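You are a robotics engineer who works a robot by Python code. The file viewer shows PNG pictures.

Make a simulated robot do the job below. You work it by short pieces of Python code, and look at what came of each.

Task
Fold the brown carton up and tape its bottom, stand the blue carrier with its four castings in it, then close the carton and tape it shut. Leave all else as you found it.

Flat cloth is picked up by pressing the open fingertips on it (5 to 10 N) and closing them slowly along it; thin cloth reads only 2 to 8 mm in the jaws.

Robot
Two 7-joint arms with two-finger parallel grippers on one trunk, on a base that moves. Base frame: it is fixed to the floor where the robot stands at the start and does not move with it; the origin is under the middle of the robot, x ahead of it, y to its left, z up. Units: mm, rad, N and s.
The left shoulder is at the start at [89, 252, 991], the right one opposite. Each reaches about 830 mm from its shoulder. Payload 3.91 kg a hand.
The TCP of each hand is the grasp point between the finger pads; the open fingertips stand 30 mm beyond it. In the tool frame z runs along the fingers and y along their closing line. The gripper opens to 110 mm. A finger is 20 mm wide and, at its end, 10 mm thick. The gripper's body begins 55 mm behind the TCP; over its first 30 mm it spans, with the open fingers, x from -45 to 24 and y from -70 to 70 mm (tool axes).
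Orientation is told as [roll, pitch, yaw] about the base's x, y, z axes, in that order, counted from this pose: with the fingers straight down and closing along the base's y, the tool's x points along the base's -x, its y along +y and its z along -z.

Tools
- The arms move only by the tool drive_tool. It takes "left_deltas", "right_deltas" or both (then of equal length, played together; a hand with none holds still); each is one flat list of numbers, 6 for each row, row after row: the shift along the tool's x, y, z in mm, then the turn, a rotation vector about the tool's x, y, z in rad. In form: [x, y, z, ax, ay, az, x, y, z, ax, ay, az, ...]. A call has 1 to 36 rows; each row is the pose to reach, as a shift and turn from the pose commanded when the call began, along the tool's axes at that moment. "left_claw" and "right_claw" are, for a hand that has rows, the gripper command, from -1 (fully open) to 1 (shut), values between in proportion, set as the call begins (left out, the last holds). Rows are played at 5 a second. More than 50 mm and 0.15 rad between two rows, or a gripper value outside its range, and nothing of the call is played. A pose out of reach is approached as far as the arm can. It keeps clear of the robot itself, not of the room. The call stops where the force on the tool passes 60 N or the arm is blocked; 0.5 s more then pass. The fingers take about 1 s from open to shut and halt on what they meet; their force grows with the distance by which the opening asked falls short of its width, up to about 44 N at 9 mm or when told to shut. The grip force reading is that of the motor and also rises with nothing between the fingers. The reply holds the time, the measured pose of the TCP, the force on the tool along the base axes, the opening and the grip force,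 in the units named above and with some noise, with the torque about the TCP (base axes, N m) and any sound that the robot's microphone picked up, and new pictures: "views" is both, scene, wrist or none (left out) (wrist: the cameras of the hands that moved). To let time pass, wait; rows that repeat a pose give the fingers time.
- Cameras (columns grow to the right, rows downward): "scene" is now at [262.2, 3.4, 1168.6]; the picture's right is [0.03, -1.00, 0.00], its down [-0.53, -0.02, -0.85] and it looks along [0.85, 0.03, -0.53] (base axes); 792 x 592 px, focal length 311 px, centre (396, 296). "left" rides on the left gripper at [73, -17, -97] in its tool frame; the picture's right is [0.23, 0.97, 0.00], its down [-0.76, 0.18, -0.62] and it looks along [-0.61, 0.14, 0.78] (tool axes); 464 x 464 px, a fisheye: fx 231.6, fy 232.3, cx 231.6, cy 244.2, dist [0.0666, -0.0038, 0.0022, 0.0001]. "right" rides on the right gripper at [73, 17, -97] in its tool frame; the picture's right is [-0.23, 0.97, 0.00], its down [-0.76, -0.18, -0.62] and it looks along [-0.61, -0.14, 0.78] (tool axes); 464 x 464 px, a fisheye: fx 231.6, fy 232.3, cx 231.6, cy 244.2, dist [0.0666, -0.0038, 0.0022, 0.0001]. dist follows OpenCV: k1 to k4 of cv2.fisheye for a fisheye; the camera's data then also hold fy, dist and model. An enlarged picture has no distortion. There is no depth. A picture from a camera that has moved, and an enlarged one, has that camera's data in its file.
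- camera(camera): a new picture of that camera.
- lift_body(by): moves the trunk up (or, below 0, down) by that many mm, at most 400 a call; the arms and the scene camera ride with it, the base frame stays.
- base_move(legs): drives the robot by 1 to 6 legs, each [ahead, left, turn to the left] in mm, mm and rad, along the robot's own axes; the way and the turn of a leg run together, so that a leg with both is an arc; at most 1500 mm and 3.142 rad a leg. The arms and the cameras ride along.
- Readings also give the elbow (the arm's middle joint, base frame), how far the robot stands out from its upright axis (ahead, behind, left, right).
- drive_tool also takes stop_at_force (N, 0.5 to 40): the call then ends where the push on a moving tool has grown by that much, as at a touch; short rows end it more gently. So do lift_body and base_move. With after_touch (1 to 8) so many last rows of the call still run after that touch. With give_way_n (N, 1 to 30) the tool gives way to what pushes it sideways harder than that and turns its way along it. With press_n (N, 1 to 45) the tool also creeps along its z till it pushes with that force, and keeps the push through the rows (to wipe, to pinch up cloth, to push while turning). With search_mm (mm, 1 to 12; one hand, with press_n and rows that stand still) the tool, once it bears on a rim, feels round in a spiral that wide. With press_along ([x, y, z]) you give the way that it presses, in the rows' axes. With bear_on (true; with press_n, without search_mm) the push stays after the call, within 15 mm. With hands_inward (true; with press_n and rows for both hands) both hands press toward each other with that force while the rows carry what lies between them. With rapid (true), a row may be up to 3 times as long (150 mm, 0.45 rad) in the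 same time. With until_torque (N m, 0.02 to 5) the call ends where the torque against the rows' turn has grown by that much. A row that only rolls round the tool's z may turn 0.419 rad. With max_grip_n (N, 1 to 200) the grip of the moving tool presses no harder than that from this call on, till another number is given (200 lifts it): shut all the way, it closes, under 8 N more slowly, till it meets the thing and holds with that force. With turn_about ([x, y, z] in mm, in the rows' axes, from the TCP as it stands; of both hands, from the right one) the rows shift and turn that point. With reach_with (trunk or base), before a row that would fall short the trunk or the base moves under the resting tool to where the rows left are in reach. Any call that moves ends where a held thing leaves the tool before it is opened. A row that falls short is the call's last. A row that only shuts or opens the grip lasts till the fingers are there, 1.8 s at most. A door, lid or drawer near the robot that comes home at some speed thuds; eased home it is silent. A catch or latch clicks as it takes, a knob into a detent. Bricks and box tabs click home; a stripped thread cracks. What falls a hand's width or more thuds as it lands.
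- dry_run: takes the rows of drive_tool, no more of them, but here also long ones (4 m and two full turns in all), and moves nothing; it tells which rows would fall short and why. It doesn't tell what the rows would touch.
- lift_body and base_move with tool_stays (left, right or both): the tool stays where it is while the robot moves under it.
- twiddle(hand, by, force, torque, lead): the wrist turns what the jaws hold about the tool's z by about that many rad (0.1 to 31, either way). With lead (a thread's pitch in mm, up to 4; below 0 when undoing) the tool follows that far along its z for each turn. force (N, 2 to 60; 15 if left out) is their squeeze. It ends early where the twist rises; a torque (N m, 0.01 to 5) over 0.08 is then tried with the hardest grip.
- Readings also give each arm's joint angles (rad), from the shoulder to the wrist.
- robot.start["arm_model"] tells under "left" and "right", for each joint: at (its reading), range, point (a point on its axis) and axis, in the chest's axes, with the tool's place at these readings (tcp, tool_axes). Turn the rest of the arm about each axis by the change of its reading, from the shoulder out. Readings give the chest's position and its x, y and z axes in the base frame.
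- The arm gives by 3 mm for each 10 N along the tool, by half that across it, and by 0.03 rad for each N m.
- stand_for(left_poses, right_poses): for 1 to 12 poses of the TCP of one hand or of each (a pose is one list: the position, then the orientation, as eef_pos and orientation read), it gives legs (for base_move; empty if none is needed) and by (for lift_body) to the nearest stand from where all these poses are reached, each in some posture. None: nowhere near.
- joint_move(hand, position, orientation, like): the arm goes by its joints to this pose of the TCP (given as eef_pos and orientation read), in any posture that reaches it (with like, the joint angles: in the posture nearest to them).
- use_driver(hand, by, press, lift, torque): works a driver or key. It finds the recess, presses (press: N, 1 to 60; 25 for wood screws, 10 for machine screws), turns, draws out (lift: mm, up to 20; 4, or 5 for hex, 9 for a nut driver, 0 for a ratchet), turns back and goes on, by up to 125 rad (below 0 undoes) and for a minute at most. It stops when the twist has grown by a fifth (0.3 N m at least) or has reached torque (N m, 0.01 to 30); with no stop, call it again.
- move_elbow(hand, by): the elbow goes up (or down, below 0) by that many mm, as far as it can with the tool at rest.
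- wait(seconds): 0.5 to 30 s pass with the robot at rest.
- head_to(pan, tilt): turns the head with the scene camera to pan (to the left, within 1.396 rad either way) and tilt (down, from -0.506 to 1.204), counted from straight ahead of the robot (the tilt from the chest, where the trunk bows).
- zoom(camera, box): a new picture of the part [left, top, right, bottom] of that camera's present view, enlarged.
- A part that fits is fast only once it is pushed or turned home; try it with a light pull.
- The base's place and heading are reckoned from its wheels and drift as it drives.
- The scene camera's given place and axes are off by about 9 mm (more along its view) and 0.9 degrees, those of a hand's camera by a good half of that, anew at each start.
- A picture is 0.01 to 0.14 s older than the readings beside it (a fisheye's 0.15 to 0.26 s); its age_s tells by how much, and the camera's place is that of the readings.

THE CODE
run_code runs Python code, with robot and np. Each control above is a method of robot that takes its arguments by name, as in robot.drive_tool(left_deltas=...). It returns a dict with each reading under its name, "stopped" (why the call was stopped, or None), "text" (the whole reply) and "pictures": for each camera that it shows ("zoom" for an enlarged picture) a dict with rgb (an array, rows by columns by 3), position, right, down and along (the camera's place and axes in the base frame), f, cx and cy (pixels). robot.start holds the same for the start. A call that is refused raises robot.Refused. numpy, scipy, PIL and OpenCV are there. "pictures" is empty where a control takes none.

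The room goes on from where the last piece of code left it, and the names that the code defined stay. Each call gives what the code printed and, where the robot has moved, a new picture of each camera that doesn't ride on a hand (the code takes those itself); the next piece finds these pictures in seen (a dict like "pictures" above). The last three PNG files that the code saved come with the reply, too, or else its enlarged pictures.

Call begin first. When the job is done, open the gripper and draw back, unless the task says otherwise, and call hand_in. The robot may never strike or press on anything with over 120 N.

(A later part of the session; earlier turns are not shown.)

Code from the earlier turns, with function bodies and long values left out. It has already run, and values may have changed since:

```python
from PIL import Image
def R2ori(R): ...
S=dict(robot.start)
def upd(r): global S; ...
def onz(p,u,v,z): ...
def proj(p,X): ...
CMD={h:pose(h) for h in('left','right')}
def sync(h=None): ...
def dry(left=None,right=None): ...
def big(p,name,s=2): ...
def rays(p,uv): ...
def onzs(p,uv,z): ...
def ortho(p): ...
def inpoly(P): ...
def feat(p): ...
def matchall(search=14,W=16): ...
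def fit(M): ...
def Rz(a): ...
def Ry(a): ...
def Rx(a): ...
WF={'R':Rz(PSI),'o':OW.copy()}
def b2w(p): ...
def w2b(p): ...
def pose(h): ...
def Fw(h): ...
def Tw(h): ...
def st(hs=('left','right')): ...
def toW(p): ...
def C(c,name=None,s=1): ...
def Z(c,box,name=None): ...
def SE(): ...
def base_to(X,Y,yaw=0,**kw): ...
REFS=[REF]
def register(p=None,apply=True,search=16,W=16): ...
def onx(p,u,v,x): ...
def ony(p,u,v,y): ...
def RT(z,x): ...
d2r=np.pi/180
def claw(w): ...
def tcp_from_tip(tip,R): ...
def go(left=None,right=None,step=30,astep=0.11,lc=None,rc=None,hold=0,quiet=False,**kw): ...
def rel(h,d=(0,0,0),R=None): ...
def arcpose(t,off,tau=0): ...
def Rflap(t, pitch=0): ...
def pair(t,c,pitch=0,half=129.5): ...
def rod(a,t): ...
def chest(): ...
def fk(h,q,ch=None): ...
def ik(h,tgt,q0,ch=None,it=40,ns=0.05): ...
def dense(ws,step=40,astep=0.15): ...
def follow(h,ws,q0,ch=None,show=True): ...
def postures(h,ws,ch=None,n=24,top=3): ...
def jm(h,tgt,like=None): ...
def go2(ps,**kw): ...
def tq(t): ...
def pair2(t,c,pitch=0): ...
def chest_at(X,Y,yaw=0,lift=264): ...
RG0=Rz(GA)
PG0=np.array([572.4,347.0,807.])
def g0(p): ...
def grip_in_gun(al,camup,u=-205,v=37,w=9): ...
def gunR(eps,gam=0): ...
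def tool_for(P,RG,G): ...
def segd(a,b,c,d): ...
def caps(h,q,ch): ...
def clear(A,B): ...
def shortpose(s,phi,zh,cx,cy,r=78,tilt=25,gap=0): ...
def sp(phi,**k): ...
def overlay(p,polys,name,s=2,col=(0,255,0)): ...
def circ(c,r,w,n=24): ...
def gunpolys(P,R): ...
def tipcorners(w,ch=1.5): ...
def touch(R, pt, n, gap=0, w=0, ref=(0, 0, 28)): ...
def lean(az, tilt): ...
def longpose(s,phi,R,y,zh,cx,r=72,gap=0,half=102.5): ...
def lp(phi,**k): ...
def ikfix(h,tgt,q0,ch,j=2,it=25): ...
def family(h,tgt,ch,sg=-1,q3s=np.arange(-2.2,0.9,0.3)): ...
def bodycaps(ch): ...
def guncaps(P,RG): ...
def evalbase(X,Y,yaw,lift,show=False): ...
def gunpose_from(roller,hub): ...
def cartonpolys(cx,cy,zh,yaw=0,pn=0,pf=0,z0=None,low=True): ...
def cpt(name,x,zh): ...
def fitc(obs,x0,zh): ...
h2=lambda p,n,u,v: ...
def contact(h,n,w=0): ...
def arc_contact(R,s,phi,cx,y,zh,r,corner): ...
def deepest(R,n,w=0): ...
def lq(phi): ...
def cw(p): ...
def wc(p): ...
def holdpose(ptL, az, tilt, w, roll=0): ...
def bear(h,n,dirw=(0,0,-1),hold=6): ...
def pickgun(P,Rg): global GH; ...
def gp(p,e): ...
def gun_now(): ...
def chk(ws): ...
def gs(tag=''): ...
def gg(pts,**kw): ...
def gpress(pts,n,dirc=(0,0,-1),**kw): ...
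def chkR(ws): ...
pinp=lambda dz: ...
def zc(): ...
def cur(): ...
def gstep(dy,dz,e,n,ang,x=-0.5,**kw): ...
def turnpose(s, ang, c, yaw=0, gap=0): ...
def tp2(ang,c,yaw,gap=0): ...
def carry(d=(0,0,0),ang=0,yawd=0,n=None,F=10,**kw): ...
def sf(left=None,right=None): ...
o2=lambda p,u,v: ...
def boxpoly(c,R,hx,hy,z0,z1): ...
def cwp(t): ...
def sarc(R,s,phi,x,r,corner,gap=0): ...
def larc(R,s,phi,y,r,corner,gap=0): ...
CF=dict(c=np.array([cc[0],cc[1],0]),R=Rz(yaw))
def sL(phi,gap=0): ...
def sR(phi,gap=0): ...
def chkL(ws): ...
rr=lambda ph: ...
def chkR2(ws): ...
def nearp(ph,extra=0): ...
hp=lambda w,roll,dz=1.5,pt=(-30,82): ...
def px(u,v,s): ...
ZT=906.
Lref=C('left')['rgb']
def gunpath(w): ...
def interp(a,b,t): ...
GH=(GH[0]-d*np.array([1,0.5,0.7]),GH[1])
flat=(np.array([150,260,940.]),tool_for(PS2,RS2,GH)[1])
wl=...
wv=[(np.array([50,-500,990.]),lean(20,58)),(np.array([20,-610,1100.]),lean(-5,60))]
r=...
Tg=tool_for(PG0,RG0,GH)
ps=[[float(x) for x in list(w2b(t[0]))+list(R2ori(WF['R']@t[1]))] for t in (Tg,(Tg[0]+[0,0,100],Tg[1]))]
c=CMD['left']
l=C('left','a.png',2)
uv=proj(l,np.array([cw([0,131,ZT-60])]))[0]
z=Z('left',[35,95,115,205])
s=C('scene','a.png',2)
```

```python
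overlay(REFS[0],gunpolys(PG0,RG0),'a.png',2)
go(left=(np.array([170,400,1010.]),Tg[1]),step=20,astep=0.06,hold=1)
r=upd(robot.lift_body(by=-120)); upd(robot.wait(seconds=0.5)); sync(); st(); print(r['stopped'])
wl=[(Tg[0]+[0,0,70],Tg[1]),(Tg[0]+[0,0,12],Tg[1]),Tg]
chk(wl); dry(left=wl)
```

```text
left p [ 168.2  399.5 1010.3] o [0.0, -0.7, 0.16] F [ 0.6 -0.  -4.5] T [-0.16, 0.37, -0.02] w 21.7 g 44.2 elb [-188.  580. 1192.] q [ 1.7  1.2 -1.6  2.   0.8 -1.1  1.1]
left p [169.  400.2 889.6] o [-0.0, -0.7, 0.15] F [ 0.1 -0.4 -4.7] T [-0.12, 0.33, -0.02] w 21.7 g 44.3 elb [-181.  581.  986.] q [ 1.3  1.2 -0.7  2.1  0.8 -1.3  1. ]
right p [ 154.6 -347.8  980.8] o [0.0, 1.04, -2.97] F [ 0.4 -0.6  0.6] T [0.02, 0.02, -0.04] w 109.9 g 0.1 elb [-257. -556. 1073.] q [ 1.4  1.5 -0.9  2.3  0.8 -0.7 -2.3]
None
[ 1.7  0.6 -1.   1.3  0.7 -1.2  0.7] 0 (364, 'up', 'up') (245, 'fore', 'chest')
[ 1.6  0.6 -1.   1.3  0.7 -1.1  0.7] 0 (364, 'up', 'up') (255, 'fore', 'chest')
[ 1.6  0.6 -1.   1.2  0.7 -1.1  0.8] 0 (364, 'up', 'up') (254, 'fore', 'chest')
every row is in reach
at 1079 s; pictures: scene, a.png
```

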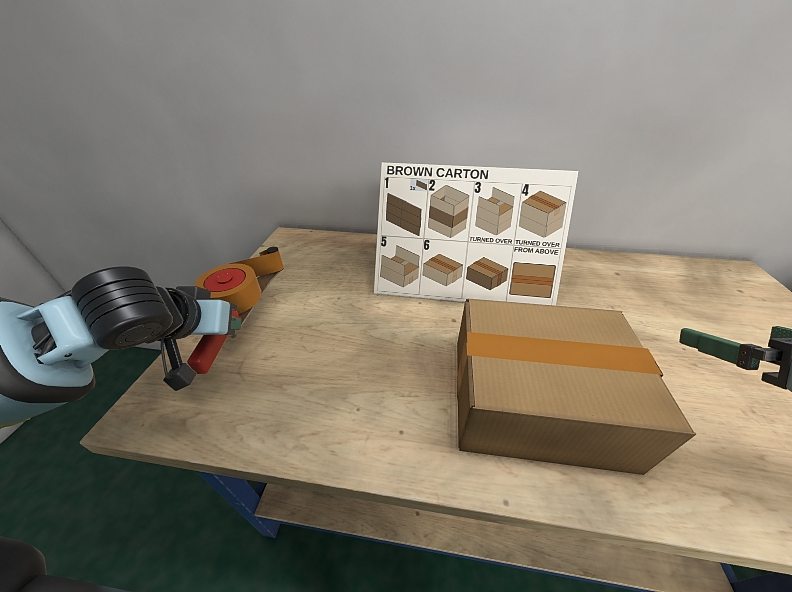

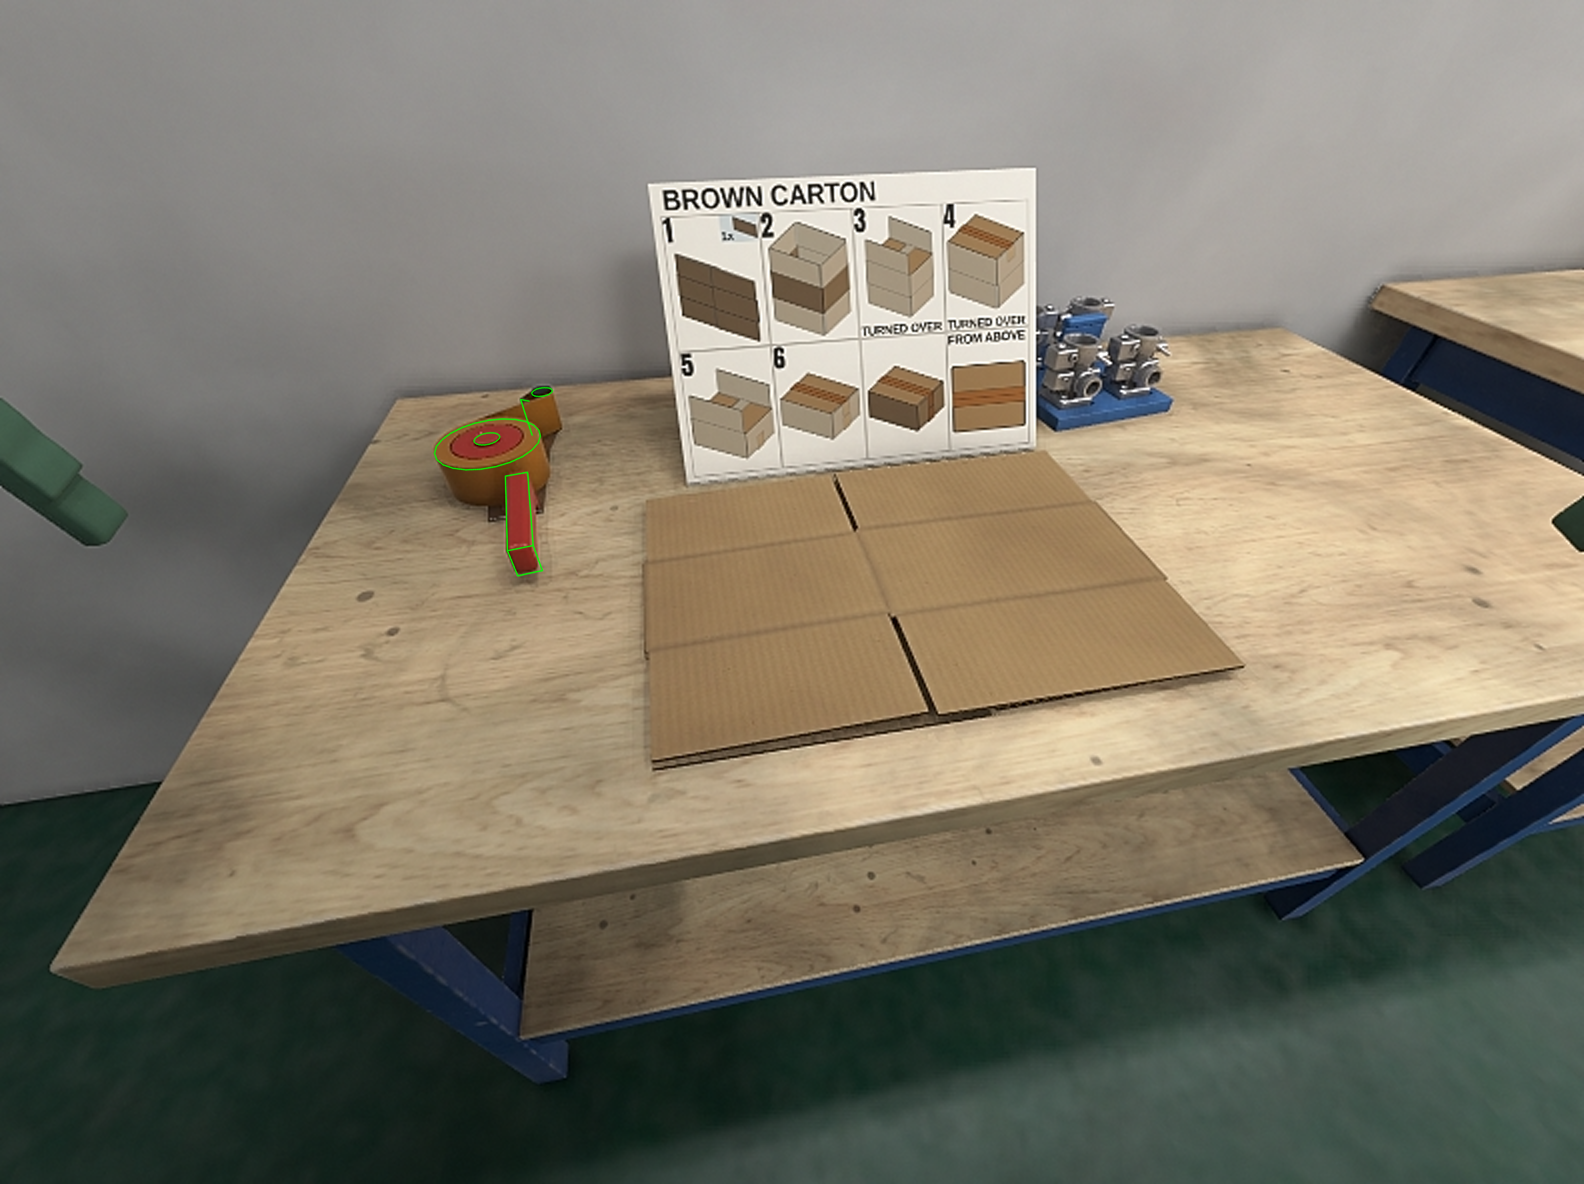

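```python
go(left=wl[0],step=18,hold=1)
go(left=(Tg[0]+[0,0,13],Tg[1]),step=8,hold=2)
for i in range(8):
    go(left=rel('left',[0,0,-1.5]),step=1.5,hold=2,quiet=True)
    F=Fw('left'); print(pose('left')[0],F,np.round(Tw('left'),2).tolist())
    if F[2]>0.5: break
```

```text
left p [367.5 350.7 884.1] o [-0.0, -0.7, 0.15] F [-0.2 -0.3 -4.1] T [-0.12, 0.35, -0.01] w 21.7 g 43.9 elb [-33. 448. 963.] q [ 1.6  0.6 -0.8  1.3  0.6 -1.3  0.6]
left p [366.7 350.2 826.1] o [-0.0, -0.7, 0.15] F [ 0.1  0.1 -4.2] T [-0.13, 0.31, 0.01] w 21.7 g 44.0 elb [-41. 442. 939.] q [ 1.5  0.6 -0.9  1.2  0.6 -1.2  0.7]
[366.3 349.8 826.1] [ 0.2 -0.1 -4.9] [-0.16, 0.35, 0.05]
[366.3 349.3 823. ] [ 0.6 -0.2 -4. ] [-0.15, 0.39, 0.0]
[366.9 350.1 821.7] [-0.2 -0.5 -3.4] [-0.17, 0.37, 0.01]
[364.8 350.4 820.9] [ 0.5  0.8 -4.9] [-0.12, 0.36, -0.02]
[365.7 350.9 819.9] [-0.4 -0.  -4. ] [-0.15, 0.36, 0.02]
[364.8 349.1 818.2] [ 0.7 -0.  -3.4] [-0.12, 0.38, 0.01]
[366.  350.7 816.4] [ 0.1  0.6 -3.9] [-0.15, 0.33, 0.02]
[366.1 350.6 816.2] [ 0.8 -0.1 -4.1] [-0.13, 0.28, -0.01]
at 1093 s; pictures: scene
```

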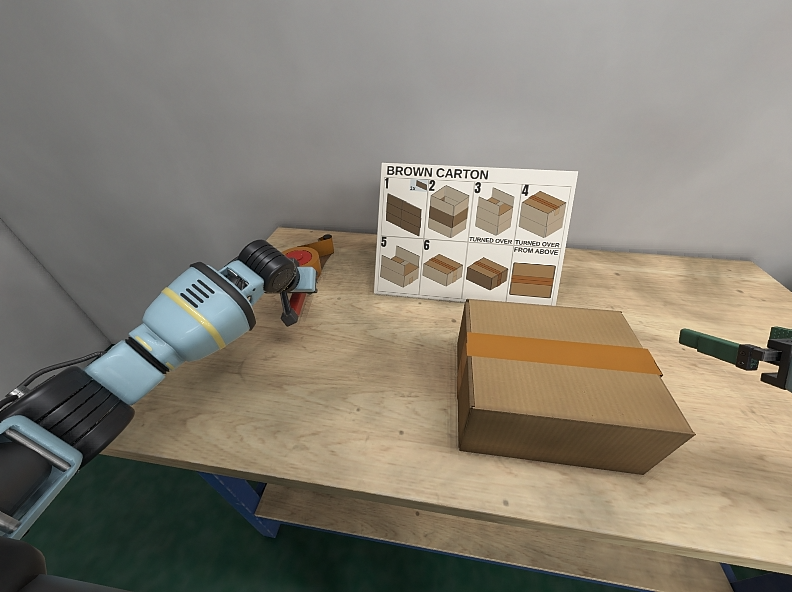

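```python
for i in range(5):
    go(left=rel('left',[0,0,-1.2]),step=1.5,hold=3,quiet=True)
    F=Fw('left'); print(pose('left')[0],F,np.round(Tw('left'),2).tolist())
    if F[2]>-0.5: break
if F[2]>-1.5:
    go(left=rel('left'),lc=claw(30),hold=5)
    go(left=rel('left'),lc=claw(55),hold=4)
    C('left','a.png',2)
```

```text
[366.  350.6 816.1] [-0.   1.2  1.1] [-0.14, 0.19, 0.01]
left p [365.9 350.6 816.1] o [-0.0, -0.7, 0.15] F [-0.5  0.3  0.1] T [-0.01, -0.03, 0.03] w 29.8 g 0.0 elb [-43. 439. 937.] q [ 1.5  0.6 -0.9  1.2  0.6 -1.1  0.7]
left p [365.9 350.6 816.1] o [-0.0, -0.7, 0.15] F [ 0.5  0.8 -0.5] T [-0.04, 0.01, -0.01] w 54.6 g 0.1 elb [-43. 439. 937.] q [ 1.5  0.6 -0.9  1.2  0.6 -1.1  0.7]
at 1097 s; pictures: scene, a.png
```

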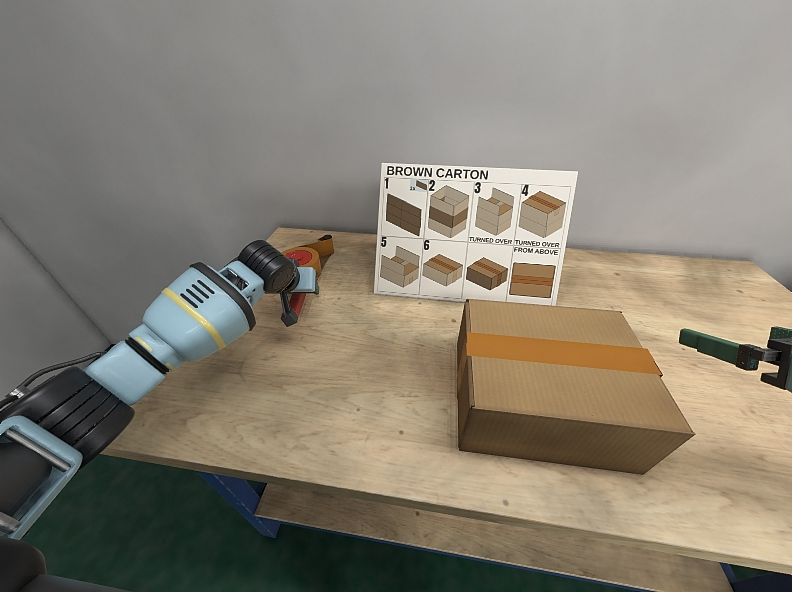

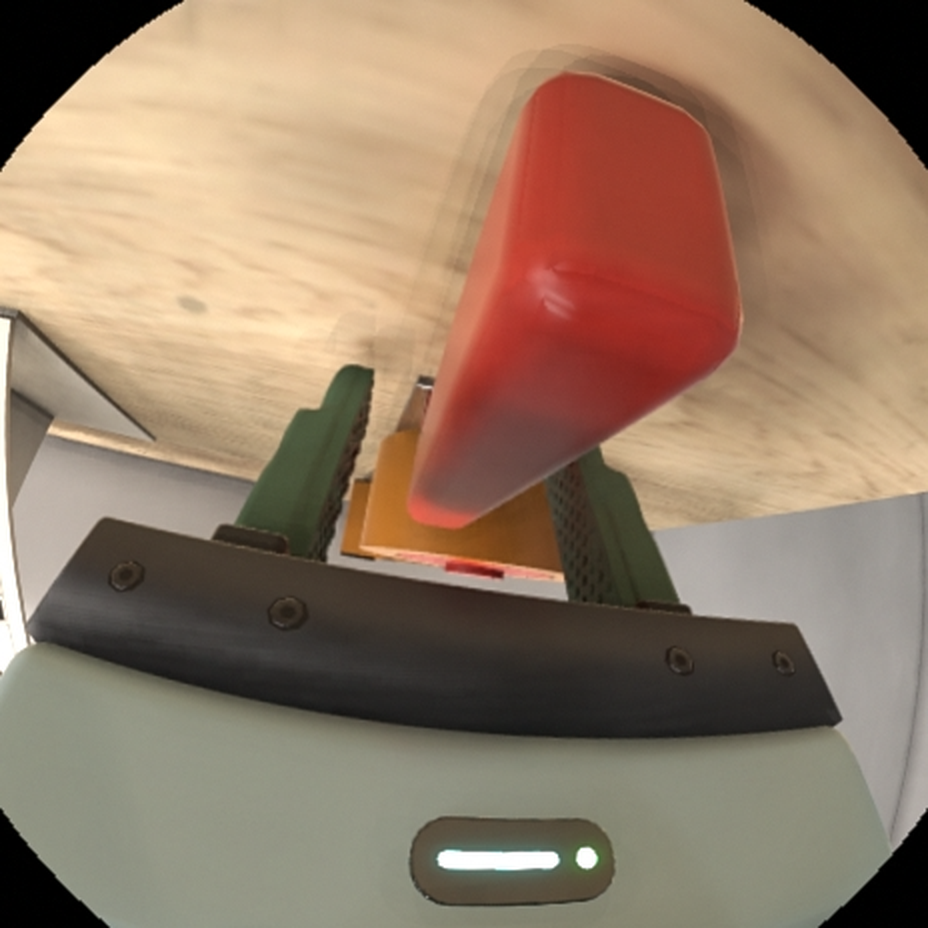

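```python
c=CMD['left']
go(left=(c[0]+[0,0,30]-10*c[1][:,2],c[1]),step=8,hold=1,quiet=True)
go(left=[(c[0]+[-20,0,110],c[1]),(np.array([160,420,990.]),c[1])],step=20,hold=1)
go(left=rel('left'),right=rel('right'),lc=-1,rc=-1,hold=4,quiet=True)
r=upd(robot.lift_body(by=80)); sync(); print(r['stopped'])
base_to(-560,30,0)
upd(robot.head_to(pan=0.0,tilt=0.6))
r=upd(robot.wait(seconds=15)); print([l for l in r['text'].split('\n') if 'heard' in l]); st()
s=C('scene'); register(s,search=20); s=C('scene')
overlay(s,gunpolys(PG0,RG0)+cartonpolys(CF['c'][0],CF['c'][1],ZT-3,0.95*d2r,pf=90,pn=90,low=False),'a.png',2)
uv=proj(s,np.array([cw([0,0,ZT-50])]))[0]
z=Z('scene',[uv[0]-110,uv[1]-85,uv[0]+110,uv[1]+80],'b.png')
# sign position, first picture against now
for nm,p,pts in (('start',REFS[0],[(688,483),(1035,447)]),):
    Q=np.array([onz(p,*px(u,v,2),783) for u,v in pts]); print(Q, proj(s,Q)*2)
```

```text
off left 4.4 0.001
left p [158.2 417.  987.3] o [-0.0, -0.7, 0.15] F [0.3 0.9 0. ] T [-0.05, -0.02, -0.03] w 54.6 g 0.1 elb [-177.  584. 1013.] q [ 1.4  1.2 -0.6  2.2  1.  -1.5  0.9]
None
base [-557.2   28.1    0. ] -0.002 None
[]
left p [ -28.9  418.9 1067.4] o [0.0, -0.7, 0.16] F [-0.1 -0.3  0.5] T [0.02, 0.01, 0.01] w 110.2 g 0.0 elb [-360.  564. 1058.] q [ 1.2  1.1 -0.4  2.1  0.9 -1.6  0.8]
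right p [ -33.  -348.8 1061. ] o [0.0, 1.05, -2.96] F [ 0.1 -0.  -0.4] T [-0.03, 0.01, 0.01] w 109.9 g 0.0 elb [-448. -553. 1134.] q [ 1.   1.4 -0.6  2.2  0.8 -0.8 -2.4]
register n 503 shift [0.4 0.6] mrad 1.3 res 0.42
[[ 411.4  184.5  783. ]
 [ 410.4 -234.8  783. ]] [[697.5 612.8]
 [964.7 612.7]]
at 1125 s; pictures: scene, a.png, b.png
```

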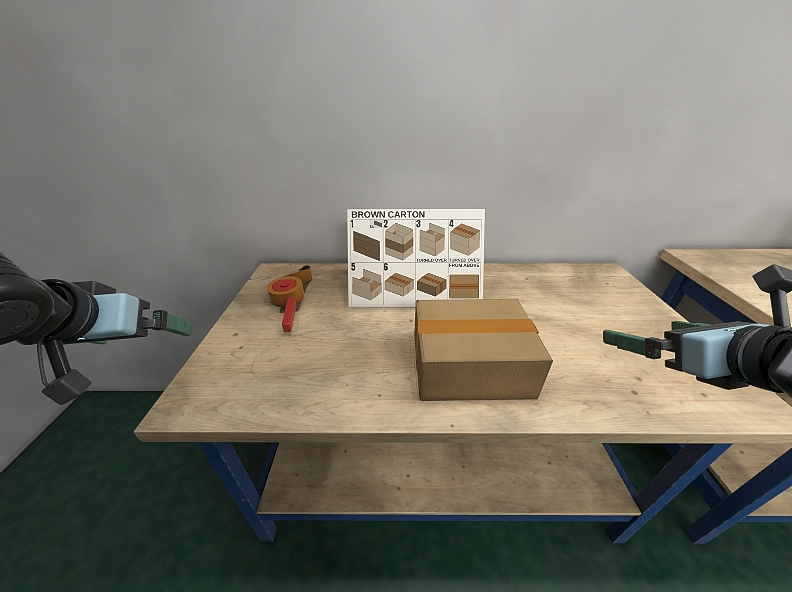

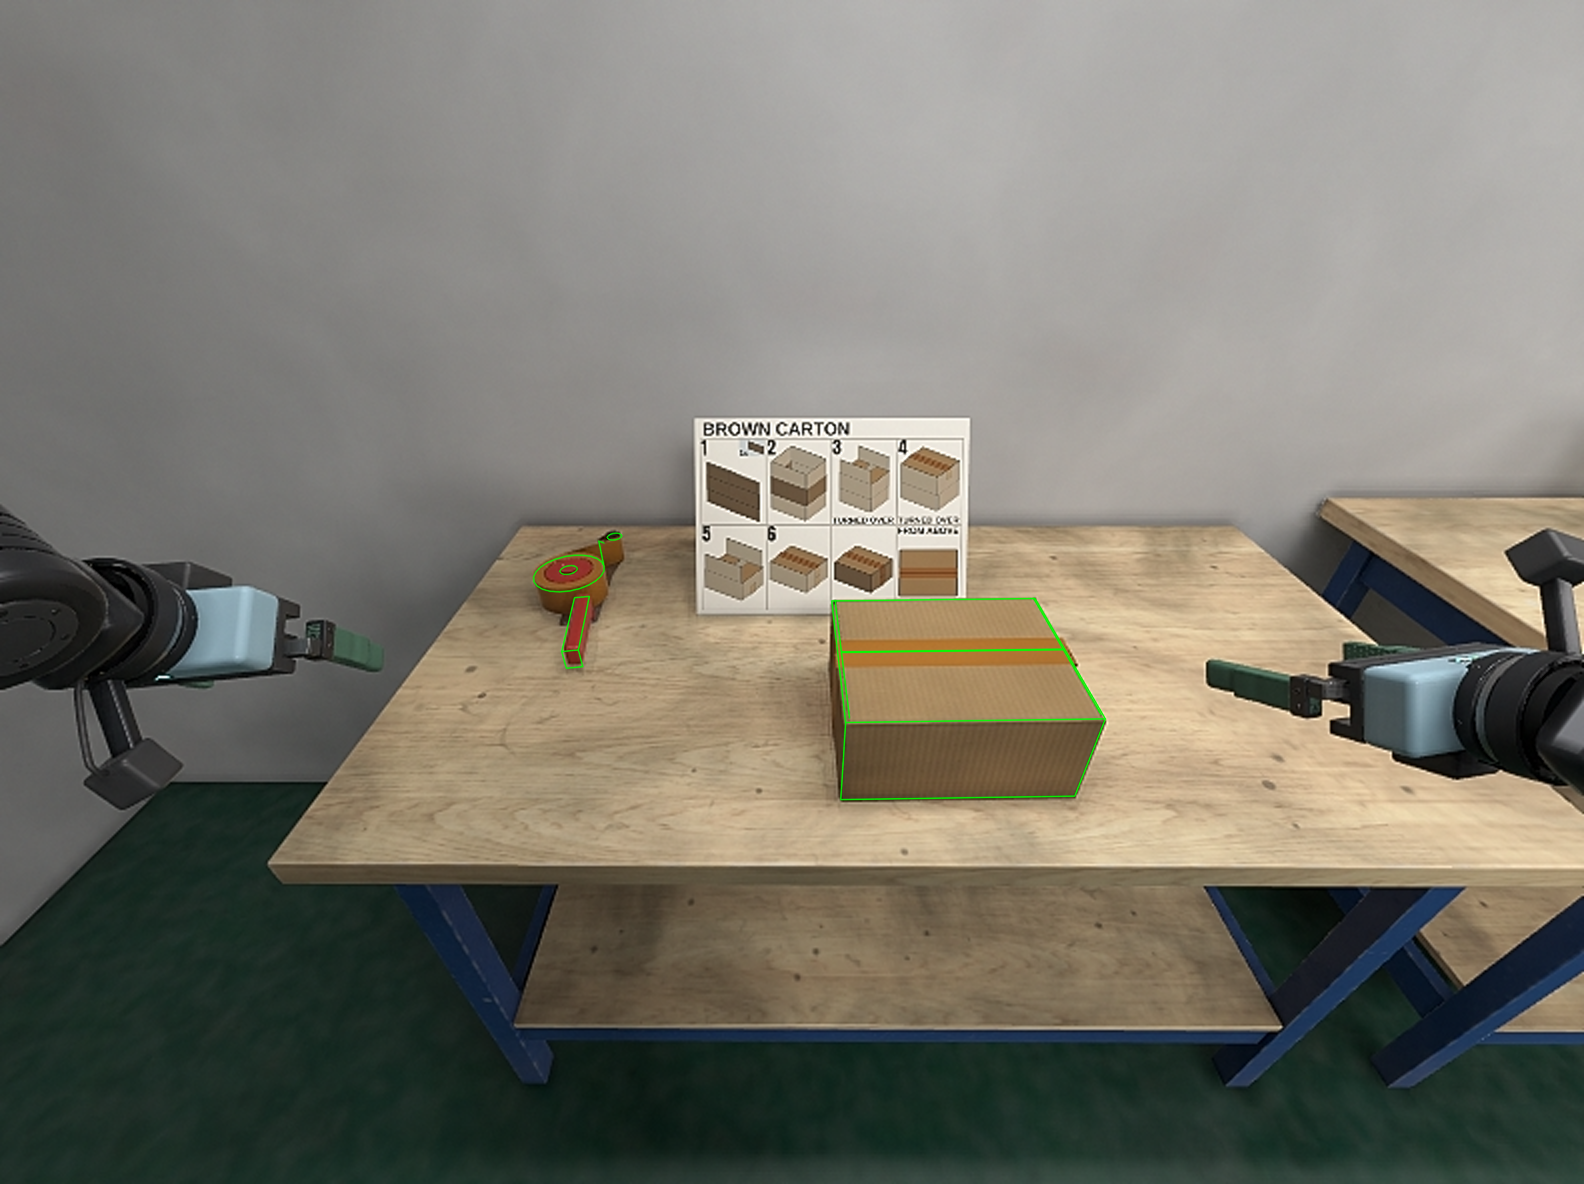

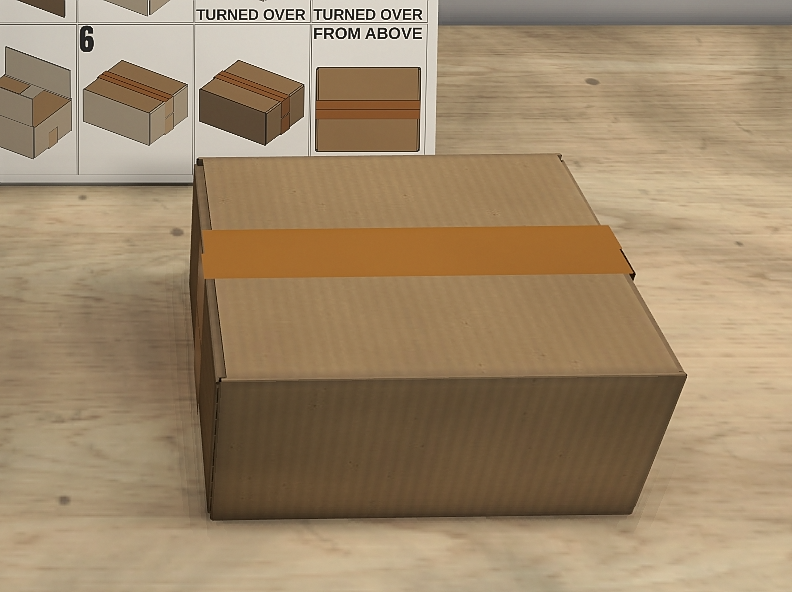

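Request:
hand_in()

```text
Handed in.
```

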